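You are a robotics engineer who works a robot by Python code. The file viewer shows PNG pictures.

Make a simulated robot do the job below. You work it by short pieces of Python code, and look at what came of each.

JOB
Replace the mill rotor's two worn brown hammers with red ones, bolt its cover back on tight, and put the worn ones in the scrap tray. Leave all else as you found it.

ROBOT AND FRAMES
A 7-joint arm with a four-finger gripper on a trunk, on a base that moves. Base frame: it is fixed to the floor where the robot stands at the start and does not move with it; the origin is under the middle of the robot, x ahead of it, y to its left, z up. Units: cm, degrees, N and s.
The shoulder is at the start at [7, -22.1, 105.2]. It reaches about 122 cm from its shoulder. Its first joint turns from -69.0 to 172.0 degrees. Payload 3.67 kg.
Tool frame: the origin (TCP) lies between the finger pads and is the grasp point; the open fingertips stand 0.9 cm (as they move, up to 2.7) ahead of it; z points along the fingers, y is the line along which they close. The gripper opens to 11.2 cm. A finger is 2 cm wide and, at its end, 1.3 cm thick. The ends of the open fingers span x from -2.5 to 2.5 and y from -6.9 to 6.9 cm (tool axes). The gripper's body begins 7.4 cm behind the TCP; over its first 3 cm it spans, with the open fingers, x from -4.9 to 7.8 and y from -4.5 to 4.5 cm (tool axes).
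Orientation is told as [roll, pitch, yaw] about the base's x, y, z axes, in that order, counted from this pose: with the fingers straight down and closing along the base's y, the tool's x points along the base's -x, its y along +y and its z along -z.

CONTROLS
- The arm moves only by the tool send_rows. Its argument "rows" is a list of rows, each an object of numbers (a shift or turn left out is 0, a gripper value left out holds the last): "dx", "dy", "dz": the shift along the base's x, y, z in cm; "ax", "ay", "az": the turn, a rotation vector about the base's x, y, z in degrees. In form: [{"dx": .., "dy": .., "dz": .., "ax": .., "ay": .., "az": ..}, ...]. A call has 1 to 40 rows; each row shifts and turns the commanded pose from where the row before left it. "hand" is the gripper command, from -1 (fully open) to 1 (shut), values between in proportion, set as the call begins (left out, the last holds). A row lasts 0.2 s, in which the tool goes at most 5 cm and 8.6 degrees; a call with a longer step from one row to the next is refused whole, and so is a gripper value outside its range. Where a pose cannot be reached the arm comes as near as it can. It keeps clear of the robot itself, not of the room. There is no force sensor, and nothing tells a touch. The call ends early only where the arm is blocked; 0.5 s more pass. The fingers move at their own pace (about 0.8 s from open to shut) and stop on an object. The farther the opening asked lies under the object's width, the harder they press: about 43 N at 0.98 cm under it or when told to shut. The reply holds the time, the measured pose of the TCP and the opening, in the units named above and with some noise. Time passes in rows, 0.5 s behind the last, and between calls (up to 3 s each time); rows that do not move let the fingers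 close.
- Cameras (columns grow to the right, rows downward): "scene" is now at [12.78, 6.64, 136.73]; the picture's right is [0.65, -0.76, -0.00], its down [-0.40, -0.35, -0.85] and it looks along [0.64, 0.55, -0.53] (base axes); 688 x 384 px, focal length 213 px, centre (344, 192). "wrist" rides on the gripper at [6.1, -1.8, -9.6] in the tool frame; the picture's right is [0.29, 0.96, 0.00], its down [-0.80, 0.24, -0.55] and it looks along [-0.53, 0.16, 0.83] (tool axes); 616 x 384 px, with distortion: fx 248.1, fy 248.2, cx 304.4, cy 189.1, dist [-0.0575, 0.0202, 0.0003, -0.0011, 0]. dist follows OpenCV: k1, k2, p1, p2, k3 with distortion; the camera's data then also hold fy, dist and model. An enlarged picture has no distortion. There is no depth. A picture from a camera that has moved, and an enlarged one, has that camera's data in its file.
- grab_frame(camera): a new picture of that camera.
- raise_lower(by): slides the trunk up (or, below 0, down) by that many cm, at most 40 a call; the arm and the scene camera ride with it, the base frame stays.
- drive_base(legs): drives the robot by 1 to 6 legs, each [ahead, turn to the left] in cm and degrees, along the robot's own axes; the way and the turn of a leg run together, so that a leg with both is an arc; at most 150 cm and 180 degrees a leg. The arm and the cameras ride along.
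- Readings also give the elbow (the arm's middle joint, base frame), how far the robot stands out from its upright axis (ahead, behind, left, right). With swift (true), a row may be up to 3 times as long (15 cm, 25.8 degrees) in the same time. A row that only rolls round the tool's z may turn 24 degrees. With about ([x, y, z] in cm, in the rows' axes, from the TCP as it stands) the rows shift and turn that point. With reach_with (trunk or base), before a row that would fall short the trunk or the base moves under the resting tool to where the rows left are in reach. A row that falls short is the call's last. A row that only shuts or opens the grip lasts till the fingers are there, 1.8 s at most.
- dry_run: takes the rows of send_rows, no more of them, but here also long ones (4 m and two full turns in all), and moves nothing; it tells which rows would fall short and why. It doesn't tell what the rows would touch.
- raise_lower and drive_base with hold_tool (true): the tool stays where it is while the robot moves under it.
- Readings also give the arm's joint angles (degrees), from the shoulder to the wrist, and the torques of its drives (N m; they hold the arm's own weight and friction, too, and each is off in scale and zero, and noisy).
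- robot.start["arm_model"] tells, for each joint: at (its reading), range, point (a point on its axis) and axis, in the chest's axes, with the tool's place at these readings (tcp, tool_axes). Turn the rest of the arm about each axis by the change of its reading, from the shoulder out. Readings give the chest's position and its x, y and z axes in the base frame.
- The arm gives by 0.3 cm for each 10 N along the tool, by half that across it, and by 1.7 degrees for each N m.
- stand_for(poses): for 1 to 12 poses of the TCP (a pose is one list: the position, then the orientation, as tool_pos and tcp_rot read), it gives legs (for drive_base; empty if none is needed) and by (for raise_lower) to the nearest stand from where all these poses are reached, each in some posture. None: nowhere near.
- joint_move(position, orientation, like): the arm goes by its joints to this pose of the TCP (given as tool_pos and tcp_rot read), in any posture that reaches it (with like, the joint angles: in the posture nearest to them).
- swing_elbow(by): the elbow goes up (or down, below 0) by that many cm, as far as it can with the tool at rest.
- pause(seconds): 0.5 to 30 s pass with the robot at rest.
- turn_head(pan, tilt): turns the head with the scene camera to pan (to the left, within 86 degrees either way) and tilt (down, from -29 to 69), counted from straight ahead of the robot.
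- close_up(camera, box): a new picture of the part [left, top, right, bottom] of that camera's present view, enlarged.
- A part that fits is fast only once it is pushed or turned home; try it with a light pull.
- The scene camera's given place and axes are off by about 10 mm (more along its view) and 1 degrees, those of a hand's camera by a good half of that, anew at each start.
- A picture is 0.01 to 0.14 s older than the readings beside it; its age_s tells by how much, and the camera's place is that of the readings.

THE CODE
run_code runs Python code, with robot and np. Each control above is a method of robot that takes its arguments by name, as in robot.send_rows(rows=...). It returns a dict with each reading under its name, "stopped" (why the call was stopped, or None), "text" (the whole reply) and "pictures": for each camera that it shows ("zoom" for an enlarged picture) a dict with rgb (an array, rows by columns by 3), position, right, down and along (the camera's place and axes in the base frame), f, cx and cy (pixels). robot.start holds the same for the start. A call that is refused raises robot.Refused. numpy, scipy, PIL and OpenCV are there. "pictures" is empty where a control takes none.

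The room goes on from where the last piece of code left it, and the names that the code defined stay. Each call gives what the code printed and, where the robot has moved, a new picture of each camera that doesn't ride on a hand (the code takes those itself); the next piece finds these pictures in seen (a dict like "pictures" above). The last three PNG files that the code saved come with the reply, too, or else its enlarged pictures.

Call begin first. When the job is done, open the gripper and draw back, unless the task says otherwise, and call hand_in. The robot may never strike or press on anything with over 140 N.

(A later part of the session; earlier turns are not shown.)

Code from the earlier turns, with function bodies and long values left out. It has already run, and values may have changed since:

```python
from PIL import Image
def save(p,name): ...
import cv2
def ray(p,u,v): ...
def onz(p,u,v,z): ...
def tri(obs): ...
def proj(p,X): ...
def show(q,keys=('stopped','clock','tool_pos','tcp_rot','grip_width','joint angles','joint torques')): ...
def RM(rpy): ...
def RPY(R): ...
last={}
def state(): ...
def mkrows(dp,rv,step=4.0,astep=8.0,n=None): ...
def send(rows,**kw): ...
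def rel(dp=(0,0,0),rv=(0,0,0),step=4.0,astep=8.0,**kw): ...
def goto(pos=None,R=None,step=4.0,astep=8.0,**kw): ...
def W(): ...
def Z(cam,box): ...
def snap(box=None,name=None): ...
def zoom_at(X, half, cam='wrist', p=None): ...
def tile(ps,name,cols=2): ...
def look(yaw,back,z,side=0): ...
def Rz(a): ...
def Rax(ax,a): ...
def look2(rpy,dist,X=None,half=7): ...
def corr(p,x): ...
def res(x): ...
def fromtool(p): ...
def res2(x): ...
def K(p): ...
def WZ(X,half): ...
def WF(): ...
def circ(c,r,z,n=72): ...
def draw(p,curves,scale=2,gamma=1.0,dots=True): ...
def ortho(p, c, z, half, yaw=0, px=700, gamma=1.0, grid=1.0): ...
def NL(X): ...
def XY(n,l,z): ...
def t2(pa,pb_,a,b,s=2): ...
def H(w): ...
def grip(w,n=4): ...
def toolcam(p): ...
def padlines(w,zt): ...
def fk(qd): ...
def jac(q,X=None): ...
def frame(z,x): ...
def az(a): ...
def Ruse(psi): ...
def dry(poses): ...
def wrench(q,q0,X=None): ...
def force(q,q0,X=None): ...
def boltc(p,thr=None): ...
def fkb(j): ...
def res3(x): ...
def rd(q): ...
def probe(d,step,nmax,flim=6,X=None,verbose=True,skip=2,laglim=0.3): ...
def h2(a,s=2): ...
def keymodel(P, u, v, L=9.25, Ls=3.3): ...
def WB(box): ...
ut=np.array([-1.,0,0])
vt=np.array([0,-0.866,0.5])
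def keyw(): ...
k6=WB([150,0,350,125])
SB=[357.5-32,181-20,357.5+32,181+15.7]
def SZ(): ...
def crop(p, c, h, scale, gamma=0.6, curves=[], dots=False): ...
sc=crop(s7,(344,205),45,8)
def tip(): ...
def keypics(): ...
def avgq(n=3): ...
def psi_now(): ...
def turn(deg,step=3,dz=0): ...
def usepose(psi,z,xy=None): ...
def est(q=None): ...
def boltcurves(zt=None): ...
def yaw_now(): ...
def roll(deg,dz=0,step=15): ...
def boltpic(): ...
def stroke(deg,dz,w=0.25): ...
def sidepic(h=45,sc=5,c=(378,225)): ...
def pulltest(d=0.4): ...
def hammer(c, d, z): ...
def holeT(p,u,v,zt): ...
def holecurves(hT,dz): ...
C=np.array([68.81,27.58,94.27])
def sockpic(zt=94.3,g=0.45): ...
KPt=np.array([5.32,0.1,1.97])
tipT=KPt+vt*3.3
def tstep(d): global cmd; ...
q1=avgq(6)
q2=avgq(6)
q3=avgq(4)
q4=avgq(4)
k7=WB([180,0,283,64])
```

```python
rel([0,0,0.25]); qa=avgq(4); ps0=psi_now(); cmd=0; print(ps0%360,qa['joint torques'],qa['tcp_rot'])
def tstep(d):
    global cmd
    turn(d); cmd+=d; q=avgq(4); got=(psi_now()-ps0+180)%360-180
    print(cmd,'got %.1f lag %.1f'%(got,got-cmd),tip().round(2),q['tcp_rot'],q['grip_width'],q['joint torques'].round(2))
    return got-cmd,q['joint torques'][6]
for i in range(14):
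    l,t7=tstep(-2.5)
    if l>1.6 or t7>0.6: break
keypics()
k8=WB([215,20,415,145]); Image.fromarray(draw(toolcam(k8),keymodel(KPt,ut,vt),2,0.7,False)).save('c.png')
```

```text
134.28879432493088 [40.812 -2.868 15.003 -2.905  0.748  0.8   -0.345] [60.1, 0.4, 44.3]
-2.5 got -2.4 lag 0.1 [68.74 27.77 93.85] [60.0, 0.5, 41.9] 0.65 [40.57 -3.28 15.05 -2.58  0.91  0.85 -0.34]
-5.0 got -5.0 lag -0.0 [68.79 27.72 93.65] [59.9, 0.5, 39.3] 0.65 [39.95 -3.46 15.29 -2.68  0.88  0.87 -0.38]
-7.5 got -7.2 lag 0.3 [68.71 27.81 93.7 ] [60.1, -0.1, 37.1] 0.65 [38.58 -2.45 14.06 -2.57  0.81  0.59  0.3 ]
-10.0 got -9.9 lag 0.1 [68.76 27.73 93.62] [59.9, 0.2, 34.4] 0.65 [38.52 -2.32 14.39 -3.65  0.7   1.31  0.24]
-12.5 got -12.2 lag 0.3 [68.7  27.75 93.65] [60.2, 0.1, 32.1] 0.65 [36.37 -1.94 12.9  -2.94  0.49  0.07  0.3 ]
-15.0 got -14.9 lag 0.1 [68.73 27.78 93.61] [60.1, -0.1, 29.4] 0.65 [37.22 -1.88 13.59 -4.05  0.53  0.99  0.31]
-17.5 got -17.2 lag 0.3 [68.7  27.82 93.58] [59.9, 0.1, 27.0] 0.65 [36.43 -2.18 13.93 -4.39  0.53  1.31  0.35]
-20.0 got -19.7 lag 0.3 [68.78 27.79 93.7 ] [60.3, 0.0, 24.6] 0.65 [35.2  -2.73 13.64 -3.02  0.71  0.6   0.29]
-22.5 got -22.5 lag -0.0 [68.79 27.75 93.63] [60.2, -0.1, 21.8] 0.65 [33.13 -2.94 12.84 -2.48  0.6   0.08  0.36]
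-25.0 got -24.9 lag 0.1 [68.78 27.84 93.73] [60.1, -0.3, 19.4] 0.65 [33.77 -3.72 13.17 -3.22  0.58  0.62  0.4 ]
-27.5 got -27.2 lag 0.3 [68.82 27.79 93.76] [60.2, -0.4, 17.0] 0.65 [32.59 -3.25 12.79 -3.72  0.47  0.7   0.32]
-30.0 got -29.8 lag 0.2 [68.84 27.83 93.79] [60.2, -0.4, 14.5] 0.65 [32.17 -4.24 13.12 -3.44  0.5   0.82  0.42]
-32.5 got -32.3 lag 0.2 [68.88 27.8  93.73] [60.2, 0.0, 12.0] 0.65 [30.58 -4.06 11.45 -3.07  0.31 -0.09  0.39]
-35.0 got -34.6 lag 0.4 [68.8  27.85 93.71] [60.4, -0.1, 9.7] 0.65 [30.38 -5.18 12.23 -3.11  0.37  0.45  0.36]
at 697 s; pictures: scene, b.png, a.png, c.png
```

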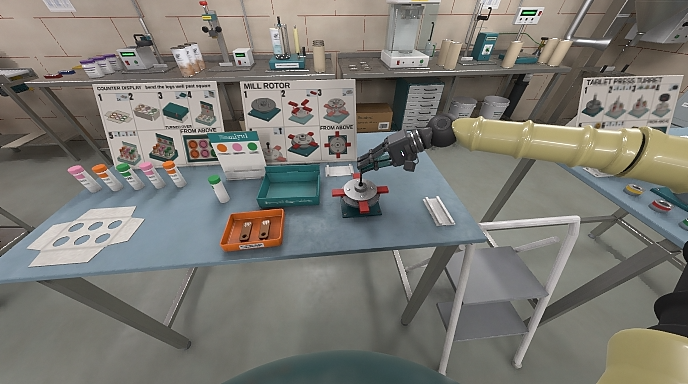

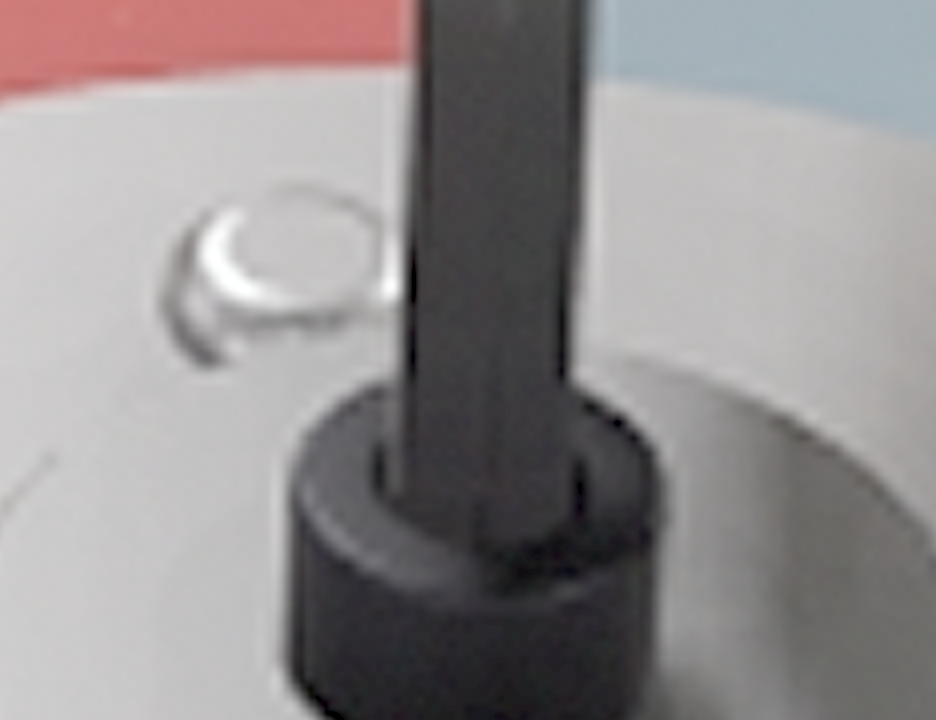

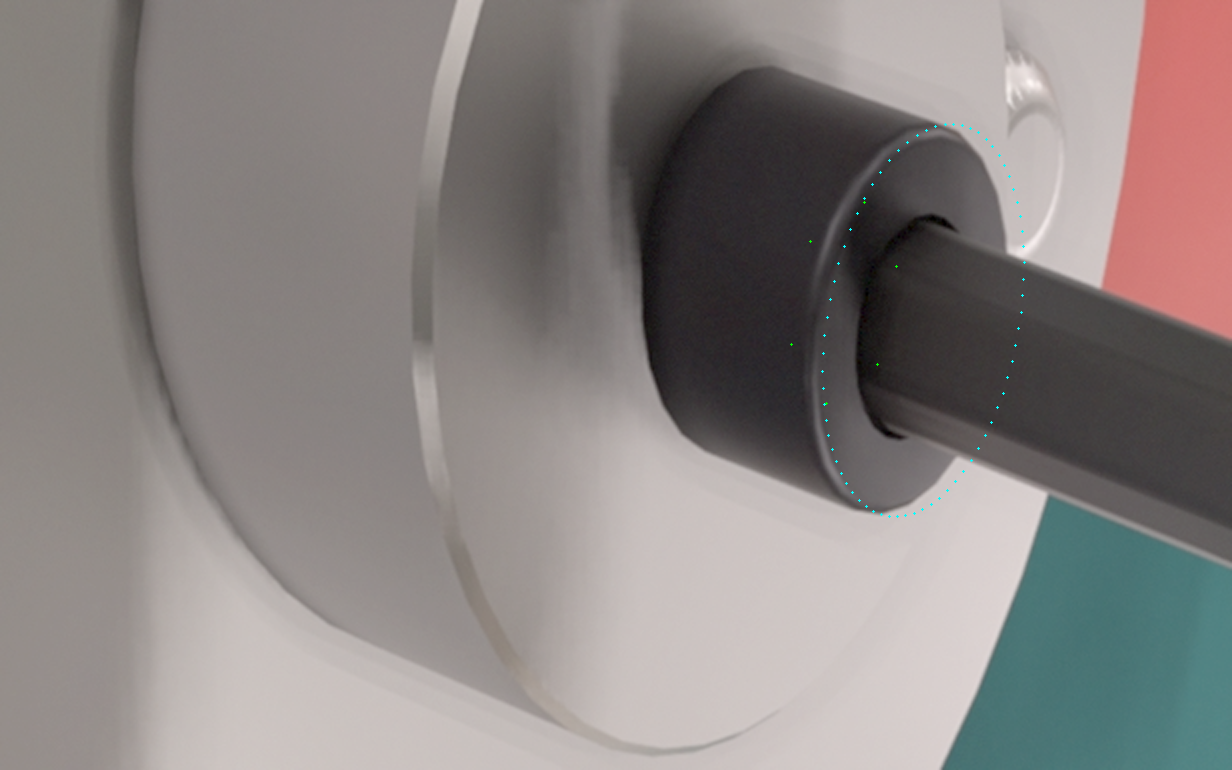

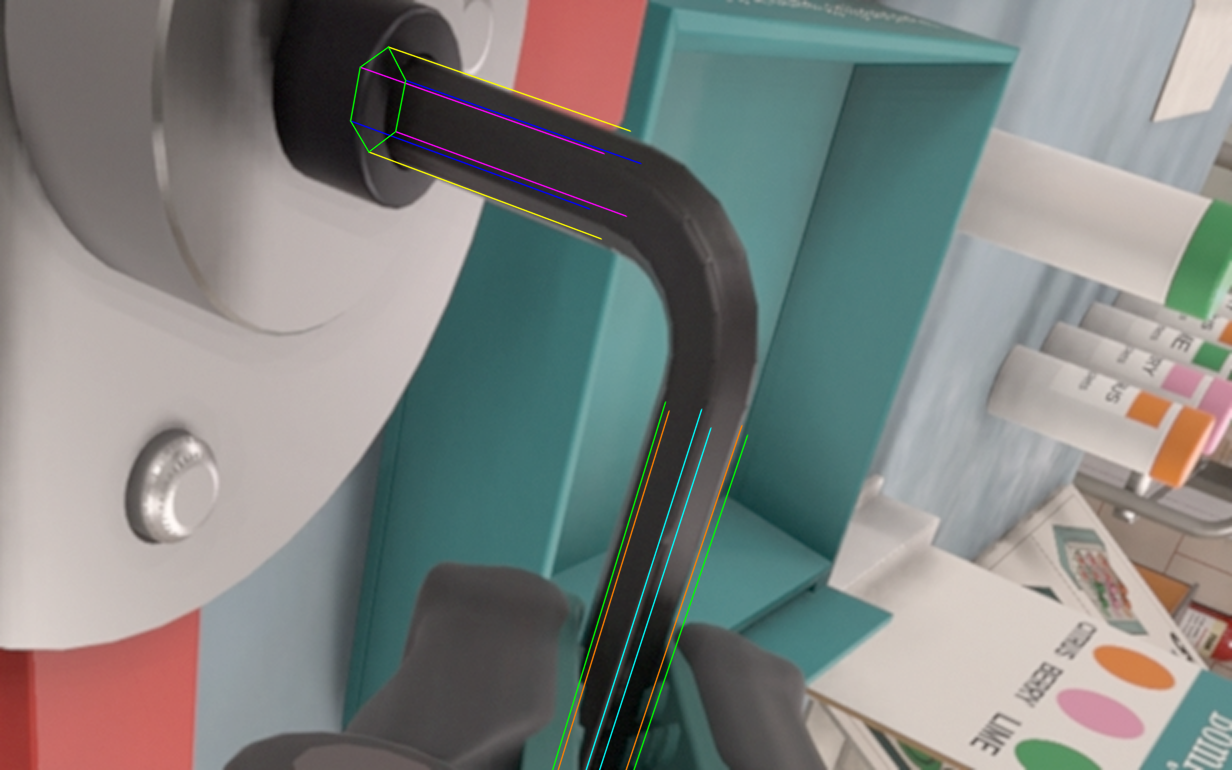

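```python
rel([0,0,-0.12])
for i in range(9):
    l,t7=tstep(-2.5)
    if l>1.6 or t7>0.9: break
keypics()
k8=WB([215,20,415,145]); Image.fromarray(draw(toolcam(k8),keymodel(KPt,ut,vt),2,0.7,False)).save('c.png')
```

```text
-37.5 got -37.3 lag 0.2 [68.77 27.82 93.67] [60.0, -0.3, 7.0] 0.65 [28.92 -5.73 11.07 -1.95  0.4  -0.6   0.42]
-40.0 got -39.5 lag 0.5 [68.88 27.83 93.68] [60.1, -0.6, 4.8] 0.65 [28.36 -6.59 11.06 -2.29  0.38 -0.08  0.4 ]
-42.5 got -42.0 lag 0.5 [68.85 27.81 93.69] [60.1, -0.4, 2.2] 0.65 [28.19 -6.41 11.17 -3.36  0.3   0.31  0.49]
-45.0 got -44.5 lag 0.5 [68.87 27.81 93.72] [60.1, -0.4, -0.2] 0.69 [27.1  -6.81 10.66 -2.9   0.5   0.01  0.64]
-47.5 got -47.1 lag 0.4 [68.86 27.88 93.73] [60.2, -0.3, -2.8] 0.69 [26.53 -8.35 10.48 -2.74  0.43  0.    0.66]
-50.0 got -49.8 lag 0.2 [68.89 27.88 93.77] [60.2, -0.5, -5.5] 0.69 [25.52 -9.87 10.1  -2.25  0.5  -0.25  0.57]
-52.5 got -52.1 lag 0.4 [68.93 27.87 93.8 ] [60.2, -0.5, -7.8] 0.65 [ 23.57 -10.5    8.21  -2.45   0.38  -1.03   0.56]
-55.0 got -54.5 lag 0.5 [68.89 27.81 93.62] [60.0, -0.5, -10.1] 0.66 [ 24.59 -12.07   9.71  -2.48   0.49  -0.24   0.65]
-57.5 got -57.0 lag 0.5 [68.97 27.89 93.67] [60.2, -0.7, -12.7] 0.66 [ 23.48 -12.62   8.36  -2.43   0.48  -0.44   0.68]
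at 722 s; pictures: scene, b.png, a.png, c.png
```

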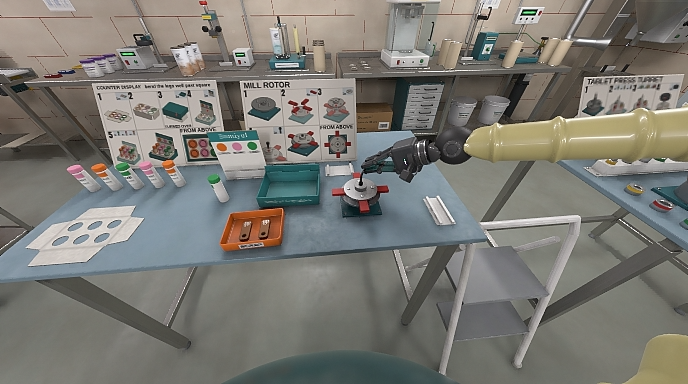

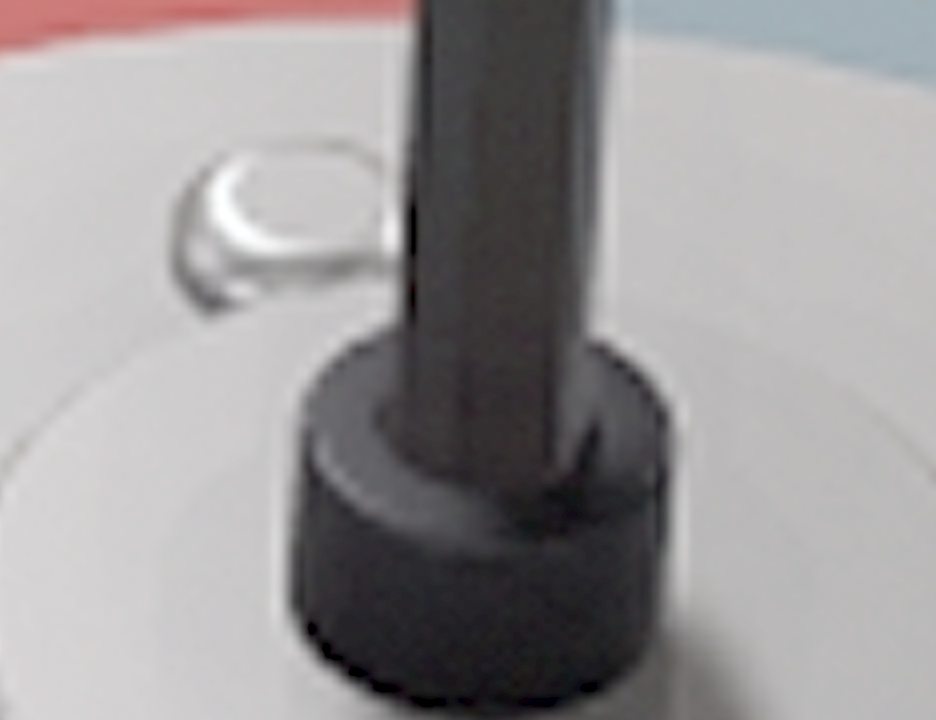

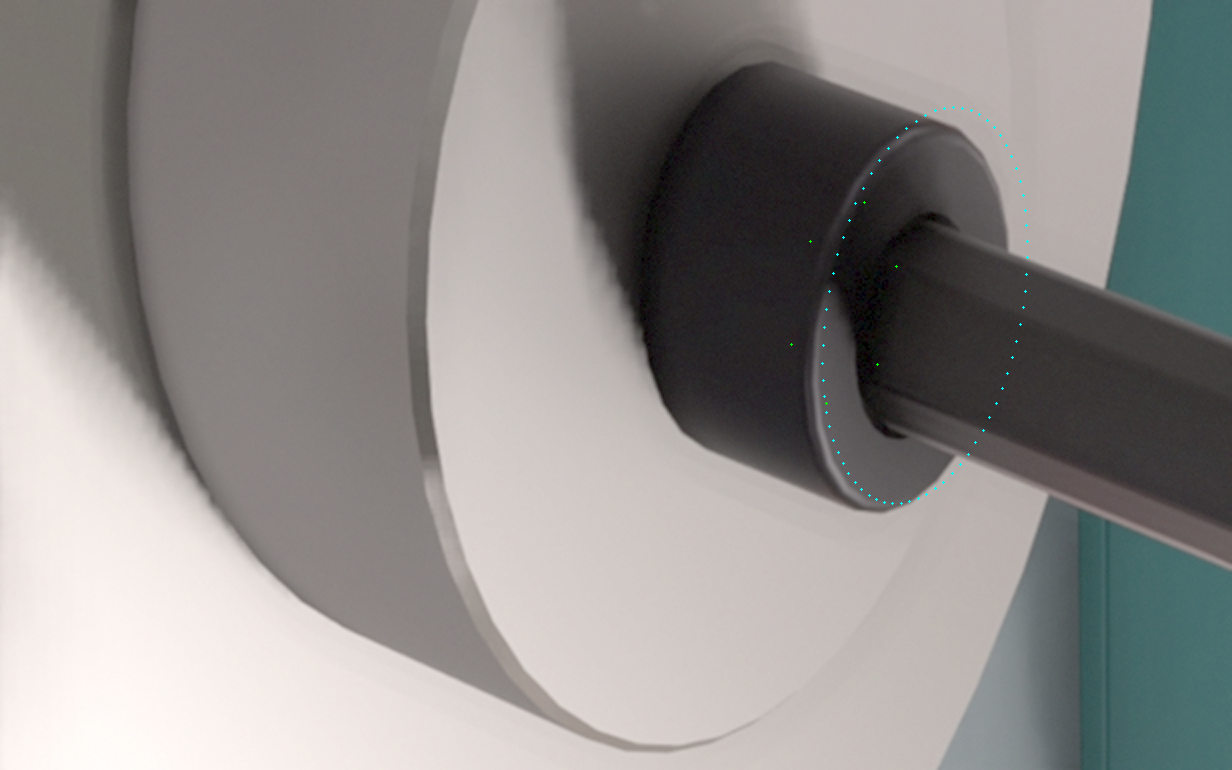

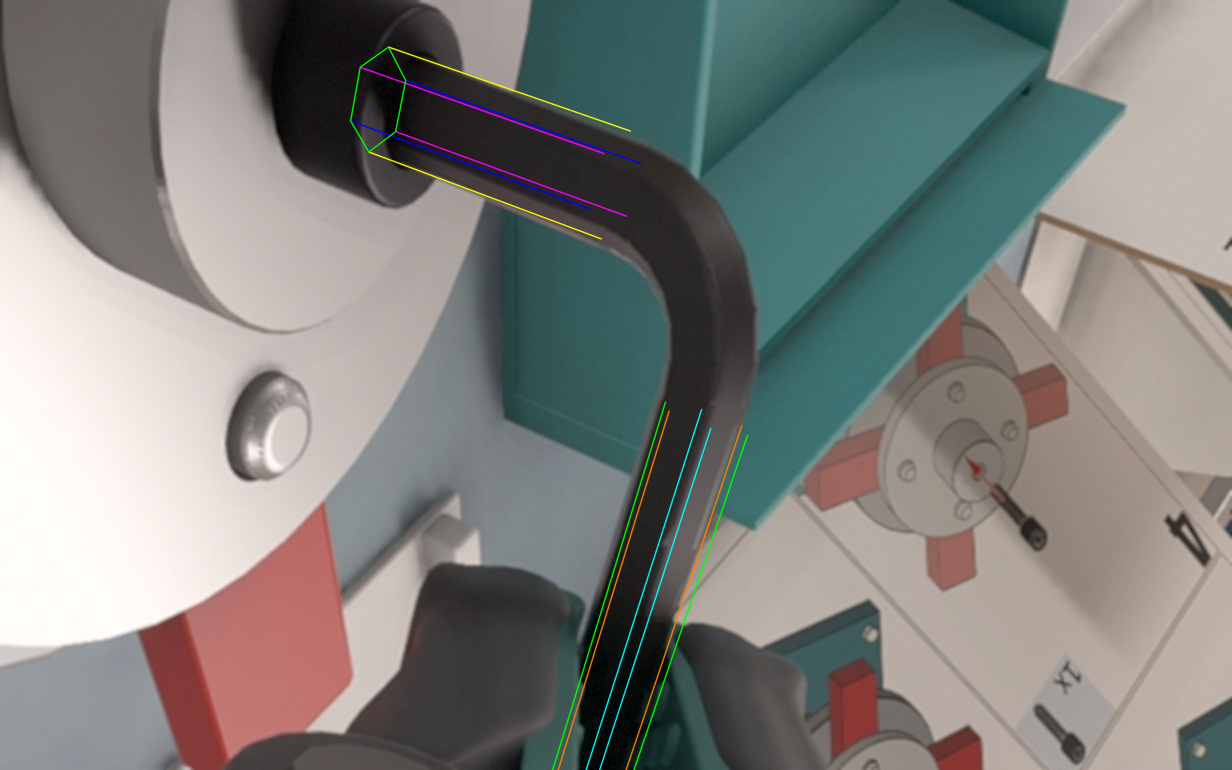

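```python
psi_tight=psi_now()%360; print(psi_tight)
for i in range(10):
    l,t7=tstep(1.5)
    if t7<-0.85: break
keypics()
```

```text
77.32161106964435
-56.0 got -56.1 lag -0.1 [68.95 27.87 93.68] [59.9, -0.4, -11.8] 0.63 [ 25.46 -12.04  10.39  -3.24   0.34   0.65   0.22]
-54.5 got -55.2 lag -0.7 [68.92 27.87 93.63] [60.2, -0.1, -10.9] 0.63 [ 25.58 -11.78  10.48  -2.77   0.14   0.09  -0.03]
-53.0 got -53.6 lag -0.6 [68.92 27.86 93.64] [59.9, 0.5, -9.2] 0.63 [ 27.02 -12.2   12.14  -2.13   0.19   0.64  -0.3 ]
-51.5 got -52.4 lag -0.9 [68.94 27.79 93.54] [60.2, 0.5, -8.1] 0.63 [ 27.41 -11.88  11.91  -2.37   0.1    0.38  -0.34]
-50.0 got -50.6 lag -0.6 [68.89 27.87 93.63] [60.0, 0.3, -6.3] 0.63 [ 27.2  -11.36  12.73  -1.37   0.34   0.3   -0.26]
-48.5 got -49.2 lag -0.7 [68.86 27.87 93.62] [60.1, 0.3, -4.9] 0.63 [ 28.39 -10.78  12.58  -1.8    0.2    0.84  -0.24]
-47.0 got -47.7 lag -0.7 [68.89 27.83 93.57] [59.8, 0.3, -3.4] 0.63 [ 29.48 -10.05  13.79  -1.68   0.41   0.55  -0.26]
-45.5 got -46.5 lag -1.0 [68.86 27.87 93.61] [59.9, 0.1, -2.3] 0.63 [28.53 -8.91 12.76 -3.11  0.14  0.76 -0.4 ]
-44.0 got -45.0 lag -1.0 [68.93 27.84 93.71] [59.8, 0.1, -0.7] 0.63 [28.25 -8.77 12.81 -3.04  0.18  0.7  -0.41]
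-42.5 got -43.5 lag -1.0 [68.92 27.77 93.66] [59.9, 0.2, 0.7] 0.63 [27.39 -9.97 12.86 -2.24  0.35  0.64 -0.31]
at 747 s; pictures: scene, b.png, a.png
```

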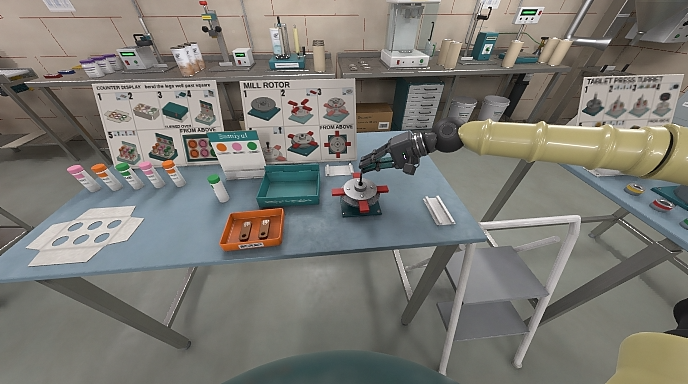

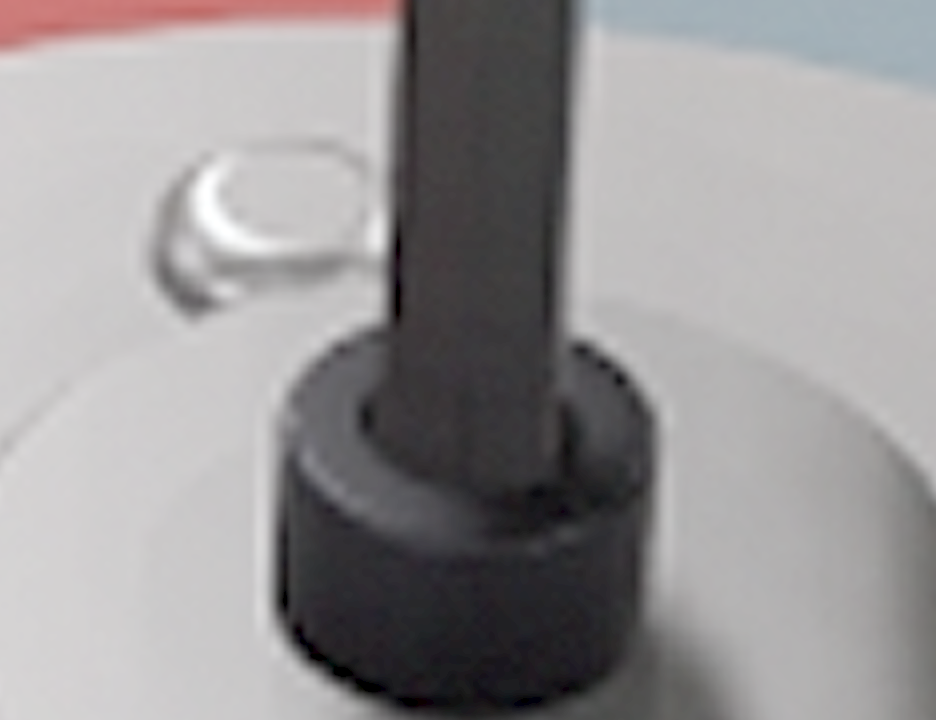

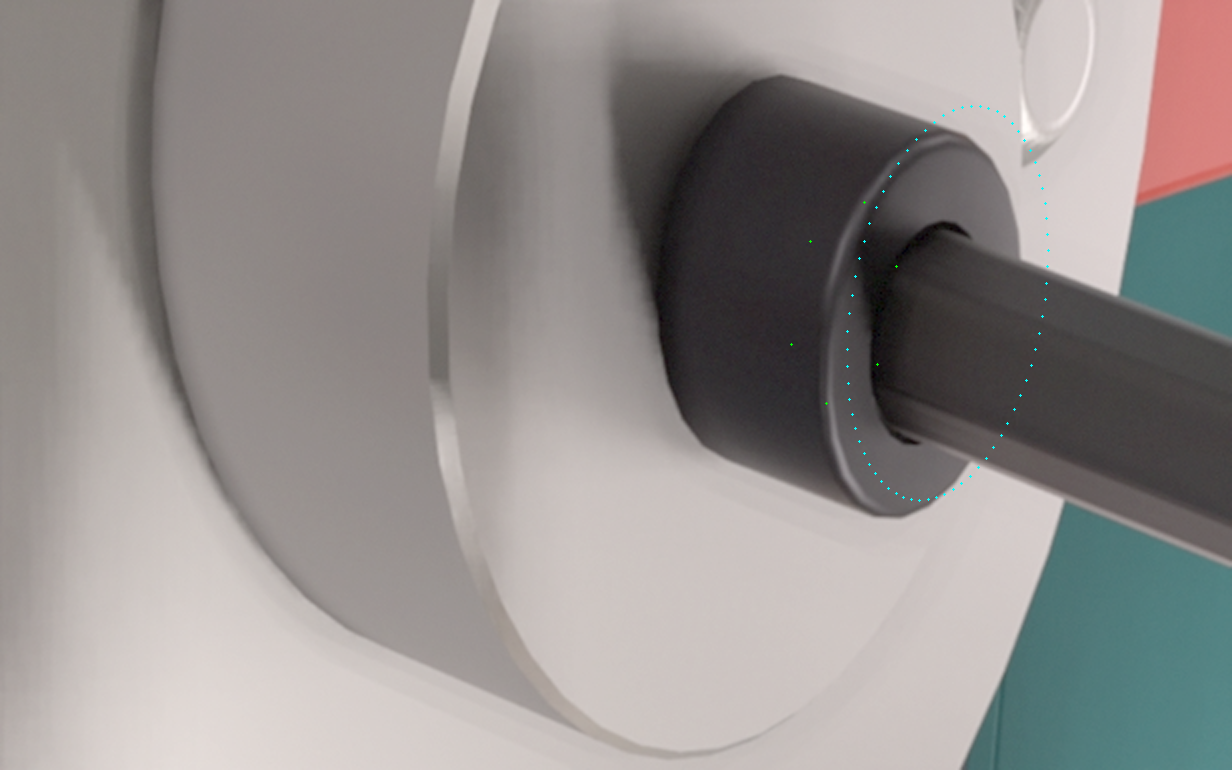

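```python
for i in range(4):
    l,t7=tstep(1.5)
    if t7<-0.75: break
keypics()
```

```text
-41.0 got -42.1 lag -1.1 [68.84 27.71 93.71] [60.0, 0.1, 2.1] 0.63 [27.86 -9.69 12.4  -2.8   0.21  0.73 -0.48]
-39.5 got -40.4 lag -0.9 [68.88 27.66 93.8 ] [60.0, 0.5, 3.9] 0.63 [28.5  -9.77 12.93 -2.82  0.07  1.23 -0.47]
-38.0 got -38.7 lag -0.7 [68.84 27.69 93.77] [60.1, 0.7, 5.6] 0.63 [28.32 -9.12 12.65 -1.92  0.1   1.08 -0.46]
-36.5 got -37.4 lag -0.9 [68.84 27.63 93.79] [60.2, 0.7, 7.0] 0.63 [28.18 -9.57 12.58 -2.53  0.2   1.2  -0.4 ]
at 757 s; pictures: scene, b.png, a.png
```

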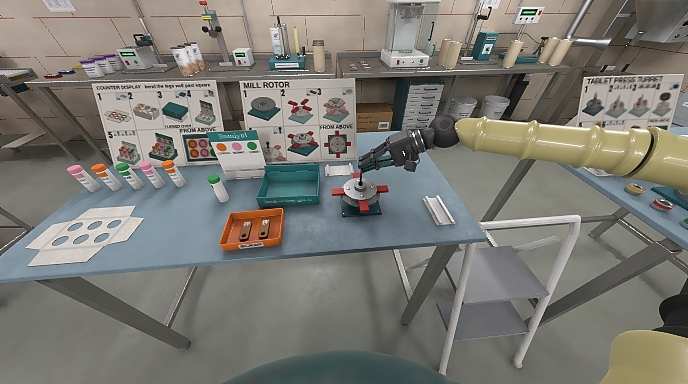

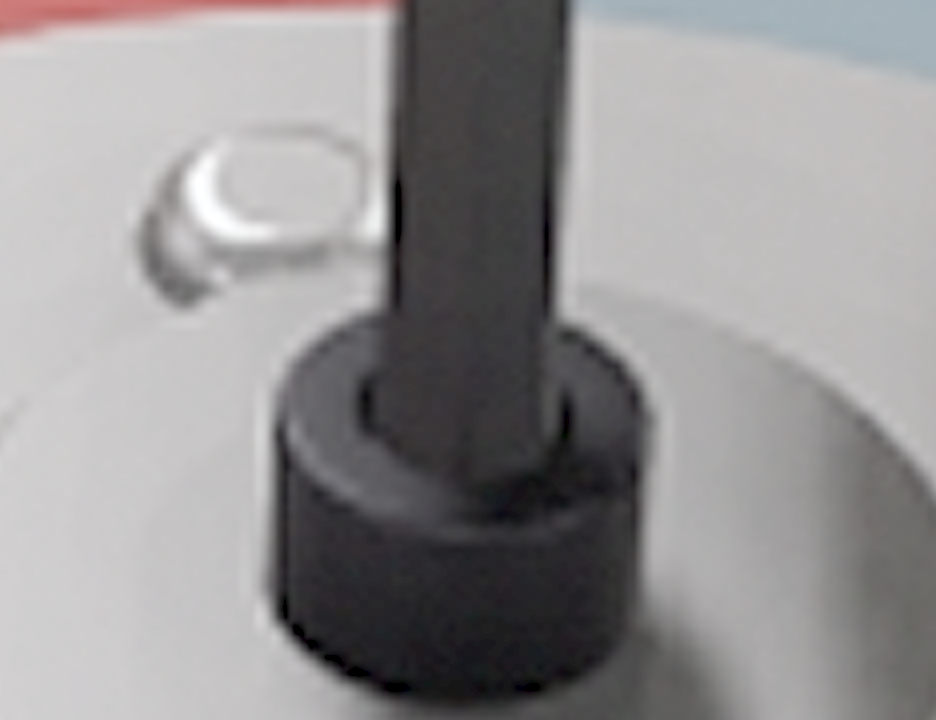

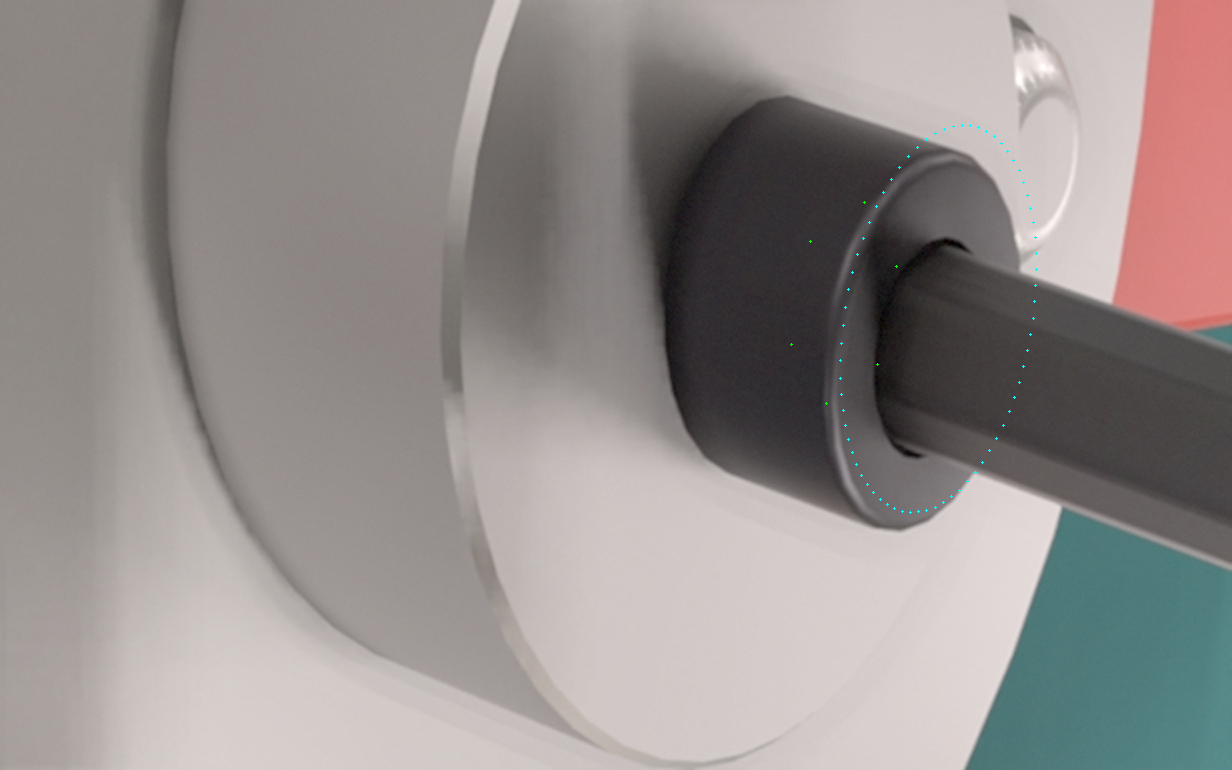

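```python
for i in range(9):
    rem=(psi_now()-psi_tight+180)%360-180
    if rem<0.4: break
    l,t7=tstep(-min(3.0,rem+0.3))
    if t7>0.9: break
print(psi_now()%360)
k8=WB([215,20,415,145]); Image.fromarray(draw(toolcam(k8),keymodel(KPt,ut,vt),2,0.7,False)).save('c.png')
tstep(2.5); tstep(2.5)
lg=probe([0,0,1],0.2,7,flim=8,X=tipT,laglim=0.45,skip=3)
rel([0,0,0.8])
k7=WB([180,0,283,64]); Image.fromarray(draw(k7,[circ(C,0.65,C[2])],2,0.55,True)).save('a.png')
Image.fromarray(ortho(k7,C,C[2],1.0,0,600,0.5,0)).save('b.png')
```

```text
-39.5 got -39.7 lag -0.2 [68.84 27.67 93.77] [60.0, 0.9, 4.6] 0.63 [28.43 -9.12 12.1  -1.34  0.13  0.94 -0.36]
-42.5 got -42.9 lag -0.4 [68.83 27.78 93.73] [60.0, 0.6, 1.3] 0.63 [28.17 -9.01 12.35 -2.56  0.05  0.96 -0.44]
-45.5 got -45.9 lag -0.4 [68.83 27.74 93.78] [60.1, 0.6, -1.6] 0.63 [27.58 -9.27 12.18 -2.25  0.03  0.57 -0.52]
-48.5 got -48.7 lag -0.2 [68.89 27.68 93.77] [60.1, 0.6, -4.4] 0.63 [ 27.03 -10.84  12.27  -2.72   0.03   1.07  -0.35]
-51.5 got -51.2 lag 0.3 [68.87 27.74 93.71] [60.1, -0.3, -6.9] 0.63 [ 23.54 -11.4    9.43  -1.68   0.34  -0.73   0.36]
-54.5 got -54.0 lag 0.5 [68.88 27.84 93.67] [60.2, -0.7, -9.7] 0.63 [ 24.11 -11.44   9.52  -1.95   0.5   -0.34   0.6 ]
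-57.5 got -57.2 lag 0.3 [68.92 27.88 93.69] [60.0, -0.7, -13.0] 0.69 [ 24.38 -12.06   9.98  -2.26   0.62  -0.18   0.59]
77.07424819859943
-55.0 got -55.4 lag -0.4 [68.99 27.82 93.68] [60.2, 0.0, -11.2] 0.65 [ 26.22 -12.6   11.7   -2.87   0.12   0.86  -0.18]
-52.5 got -53.0 lag -0.5 [68.84 27.84 93.68] [59.9, 0.4, -8.7] 0.65 [ 27.36 -11.62  12.39  -1.34   0.2    0.85  -0.27]
0 [73.92 25.24 97.86] [73.99, 25.35, 97.79] [59.9, 0.3, -8.8] lag 0.00 F [0. 0. 0.]
1 [73.88 25.3  97.99] [73.87, 25.31, 97.94] [59.8, 0.2, -8.6] lag 0.00 F [0. 0. 0.]
2 [73.86 25.24 98.33] [73.86, 25.2, 98.27] [59.9, 0.6, -8.5] lag 0.00 F [0. 0. 0.]
3 [73.8  25.3  98.41] [73.89, 25.24, 98.43] [59.9, 0.5, -8.4] lag 0.12 F [ 1.4  0.6 -1.1]
4 [73.87 25.31 98.69] [73.9, 25.19, 98.73] [59.9, 0.5, -8.4] lag 0.04 F [0.1 1.5 0.1]
5 [73.91 25.25 98.97] [73.98, 25.14, 98.9] [59.9, 0.5, -8.4] lag -0.04 F [ 0.5  2.1 -2.1]
6 [73.97 25.23 99.12] [73.93, 25.19, 99.02] [59.9, 0.5, -8.4] lag 0.01 F [ 0.5  3.4 -1. ]
at 785 s; pictures: scene, c.png, a.png, b.png
```

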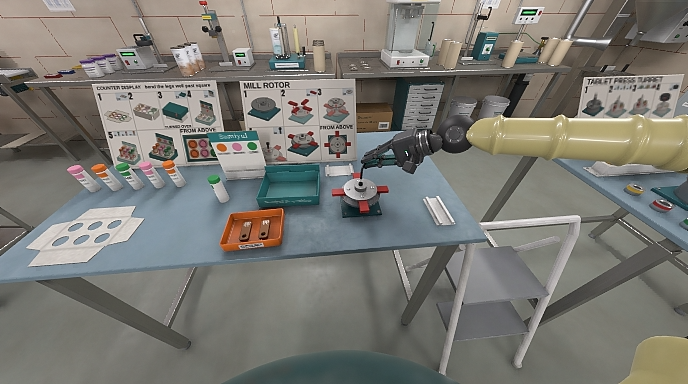

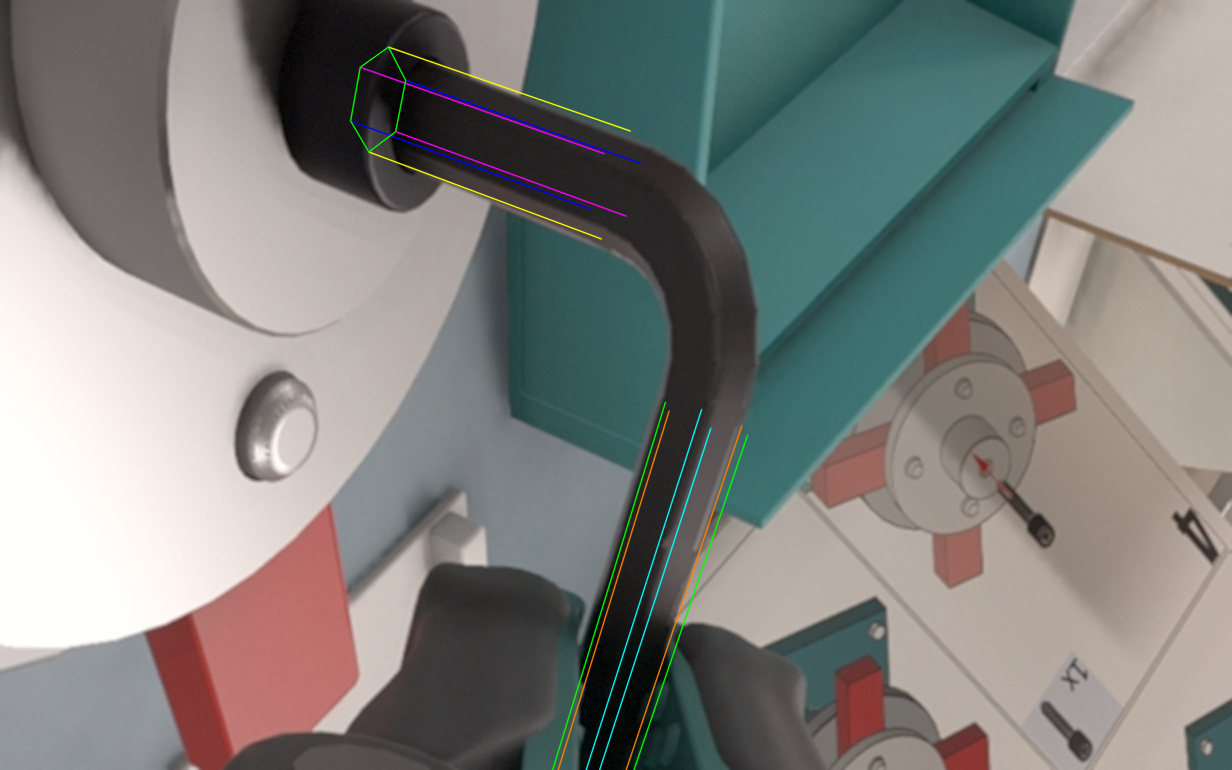

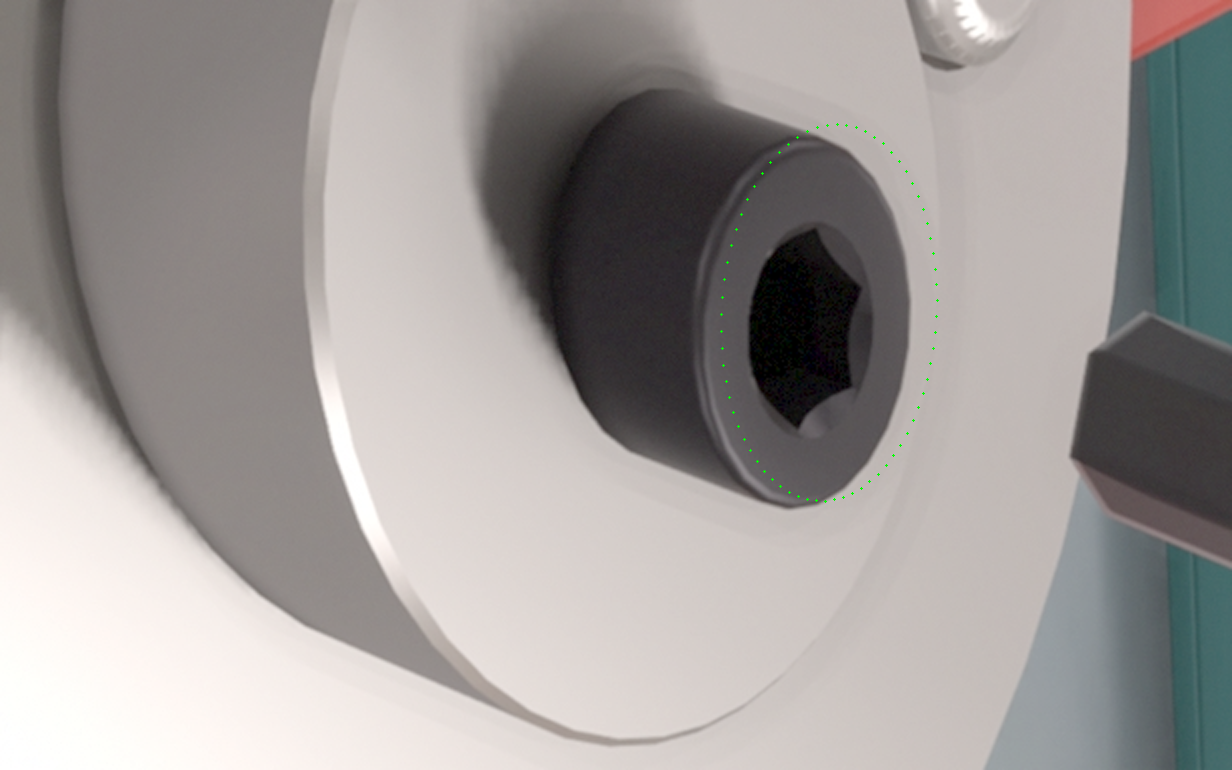

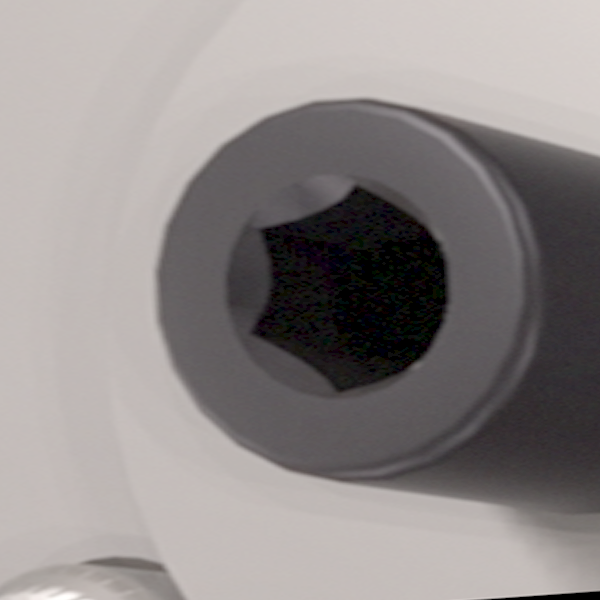

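```python
import os,glob,re
fs=sorted(glob.glob('*_zoom.png'),key=lambda f:int(f.split('_')[0])); print(len(fs),os.getcwd())
im=Image.open(fs[-1]); print(im.info)
```

```text
0 /workdir/runs/start0
Traceback (most recent call last):
  File "code79", line 4, in <module>
    im=Image.open(fs[-1]); print(im.info)
                  ~~^^^^
IndexError: list index out of range
at 785 s; pictures: none, as the robot has not moved
```

```python
turn(32,step=5)
goto(k6['tp'],k6['tR'],step=1); goto(k6['tp'],k6['tR'],step=1); rd(robot.pause(seconds=0.5)); print(est()[0],k6['tp'],tip())
k6n=WB([150,0,350,125]); s6n=Z('scene',SB)
tile([draw(k6,[],1,0.6),draw(k6n,[],1,0.6)],'a.png')
Image.fromarray(draw(k6n,[],2,0.7)).save('b.png')
scn=crop(s6n,(344,205),45,8)
tile([draw(sc,[],1,0.55),draw(scn,[],1,0.55)],'c.png')
```

```text
[74.244 27.952 99.431] [74.233 28.013 99.406] [68.668 27.363 95.238]
at 790 s; pictures: scene, a.png, b.png, c.png
```

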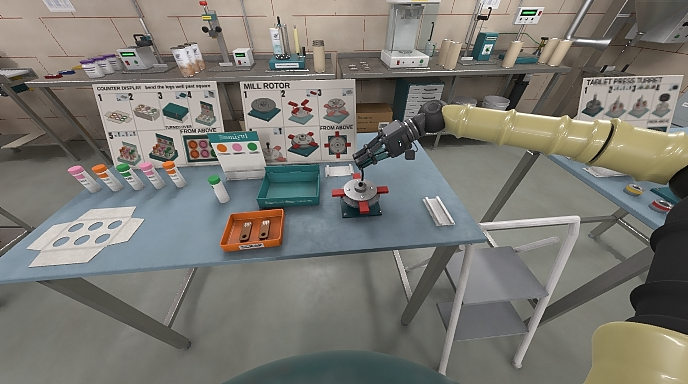

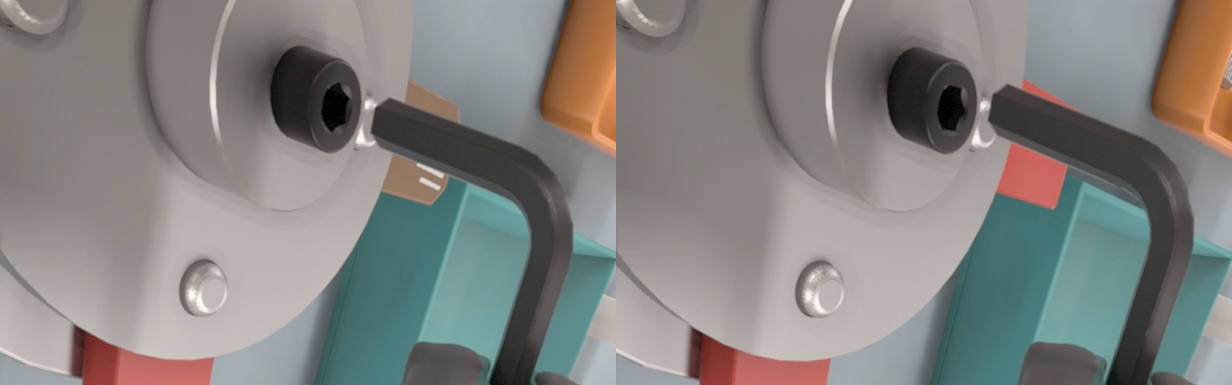

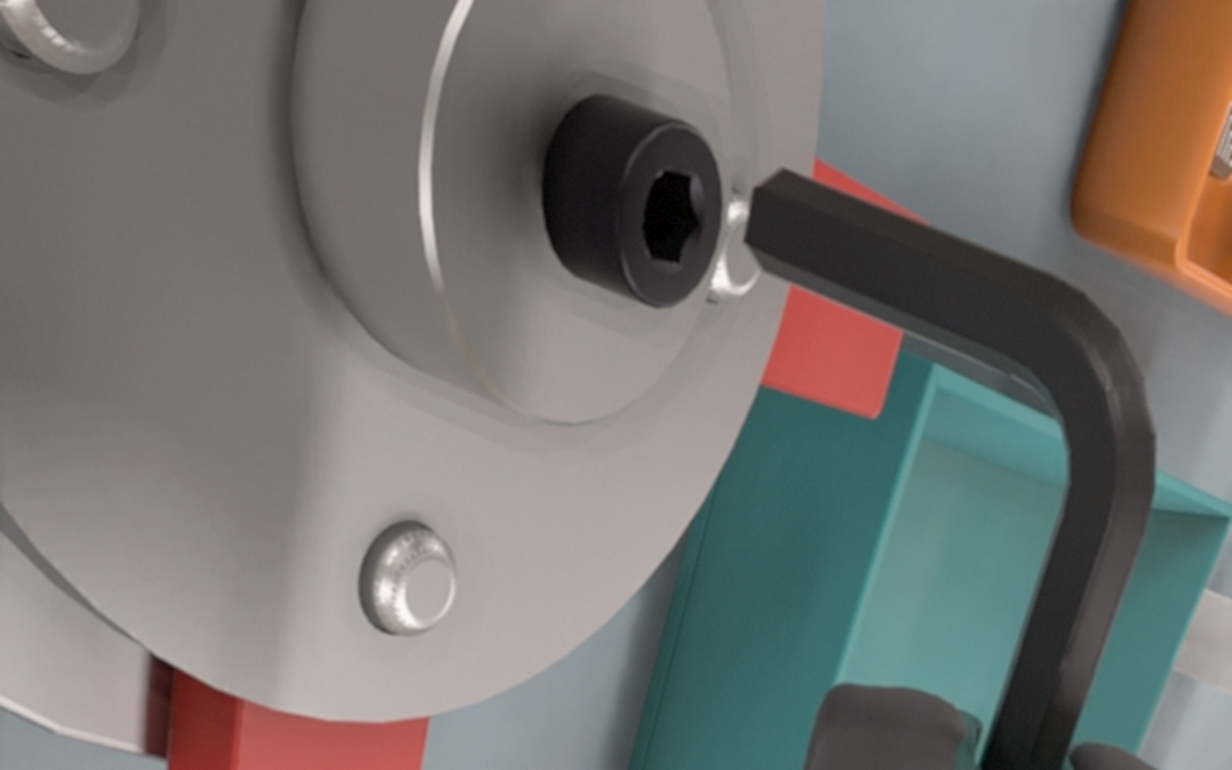

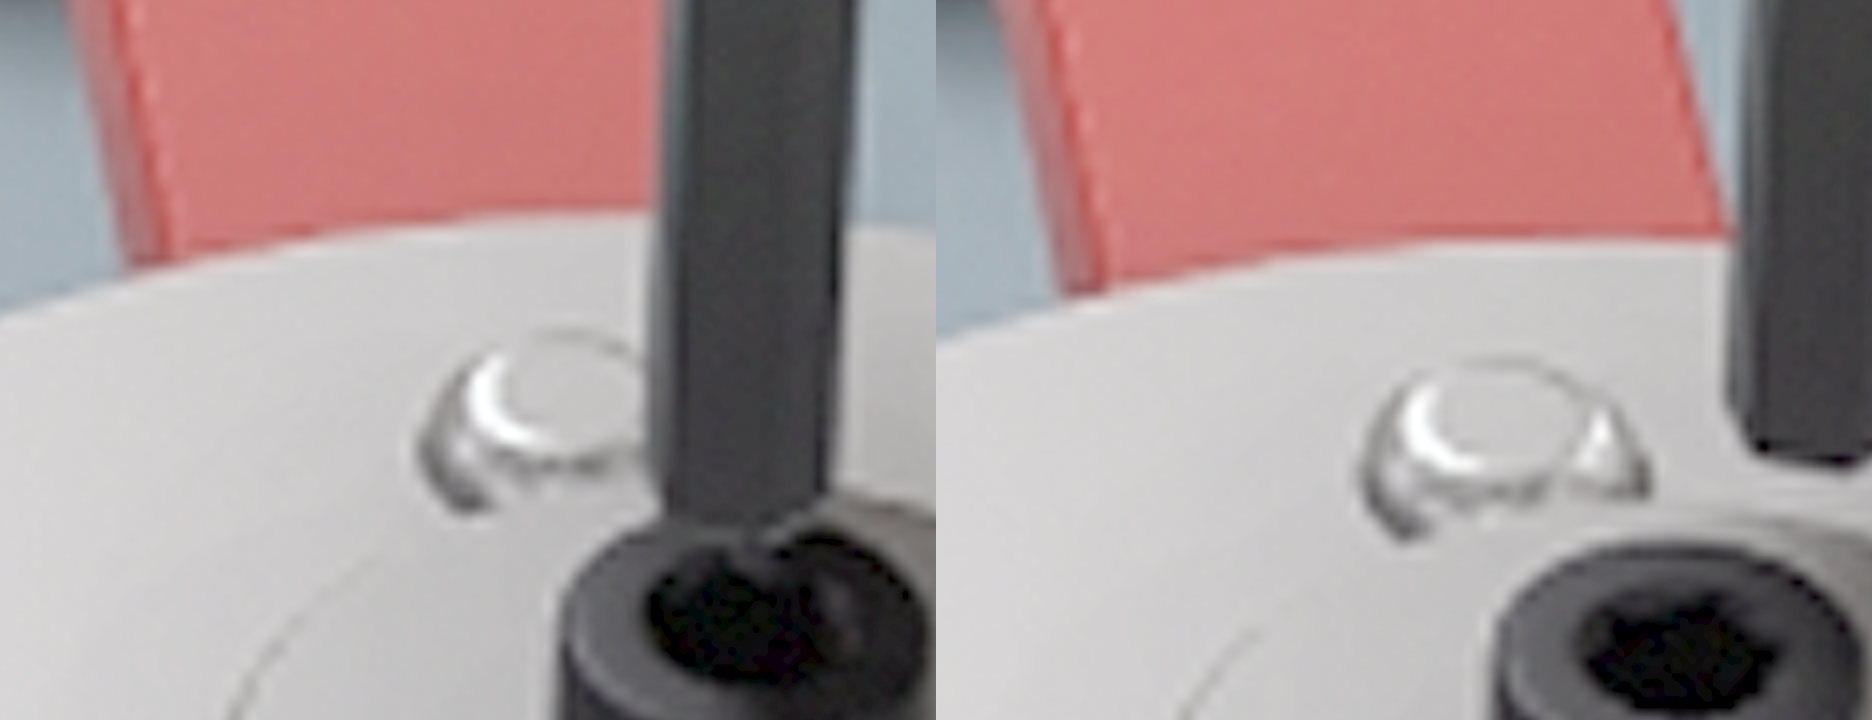

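```python
from scipy.ndimage import map_coordinates
def prof(p,p0,d,L,wid=4):
    g=p['rgb'].astype(float).mean(2); d=np.array(d,float); d/=np.linalg.norm(d); n=np.array([-d[1],d[0]])
    t=np.arange(0,L,0.05); v=np.mean([map_coordinates(g,[p0[1]+t*d[1]+k*n[1],p0[0]+t*d[0]+k*n[0]],order=3) for k in range(-wid,wid+1)],0); return t,v
def edge(t,v,a,b,sgn):
    from scipy.ndimage import gaussian_filter1d
    g=gaussian_filter1d(v,14,order=1)*sgn; m=(t>a)&(t<b); return t[m][np.argmax(g[m])]
for nm,p,dy in(('start',k6,0),('now',k6n,1.3)):
    for y in (80,88,96):
        t,v=prof(p,(190,y+dy),(1,0),200,2)
        print(nm,y,'boss rim %.2f %.2f  head bottom %.2f  head far top %.2f'%(190+edge(t,v,12,32,1),190+edge(t,v,12,36,-1),190+edge(t,v,72,92,-1),190+edge(t,v,160,178,1)))
    t,v=prof(p,(170,293+dy),(1,0),70,2); print(nm,'pin',170+edge(t,v,5,15,-1),170+edge(t,v,52,64,-1))
a=cv2.resize(k6['rgb'][30:170,250:400],None,fx=6,fy=6,interpolation=cv2.INTER_CUBIC); b=cv2.resize(k6n['rgb'][31:171,250:400],None,fx=6,fy=6,interpolation=cv2.INTER_CUBIC)
ga=(255*(a.mean(2)/255)**0.55).astype(np.uint8); gb=(255*(b.mean(2)/255)**0.55).astype(np.uint8)
Image.fromarray(np.stack([ga,gb,gb],2)).save('a.png')
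```

```text
start 80 boss rim 209.35 215.35  head bottom 271.15  head far top 358.00
start 88 boss rim 209.35 215.30  head bottom 269.90  head far top 359.90
start 96 boss rim 209.45 215.40  head bottom 269.95  head far top 360.75
start pin 178.6 226.35
now 80 boss rim 209.20 215.05  head bottom 271.40  head far top 357.90
now 88 boss rim 209.20 215.00  head bottom 270.40  head far top 359.75
now 96 boss rim 209.35 215.15  head bottom 270.35  head far top 360.50
now pin 178.6 227.1
at 790 s; pictures: a.png
```

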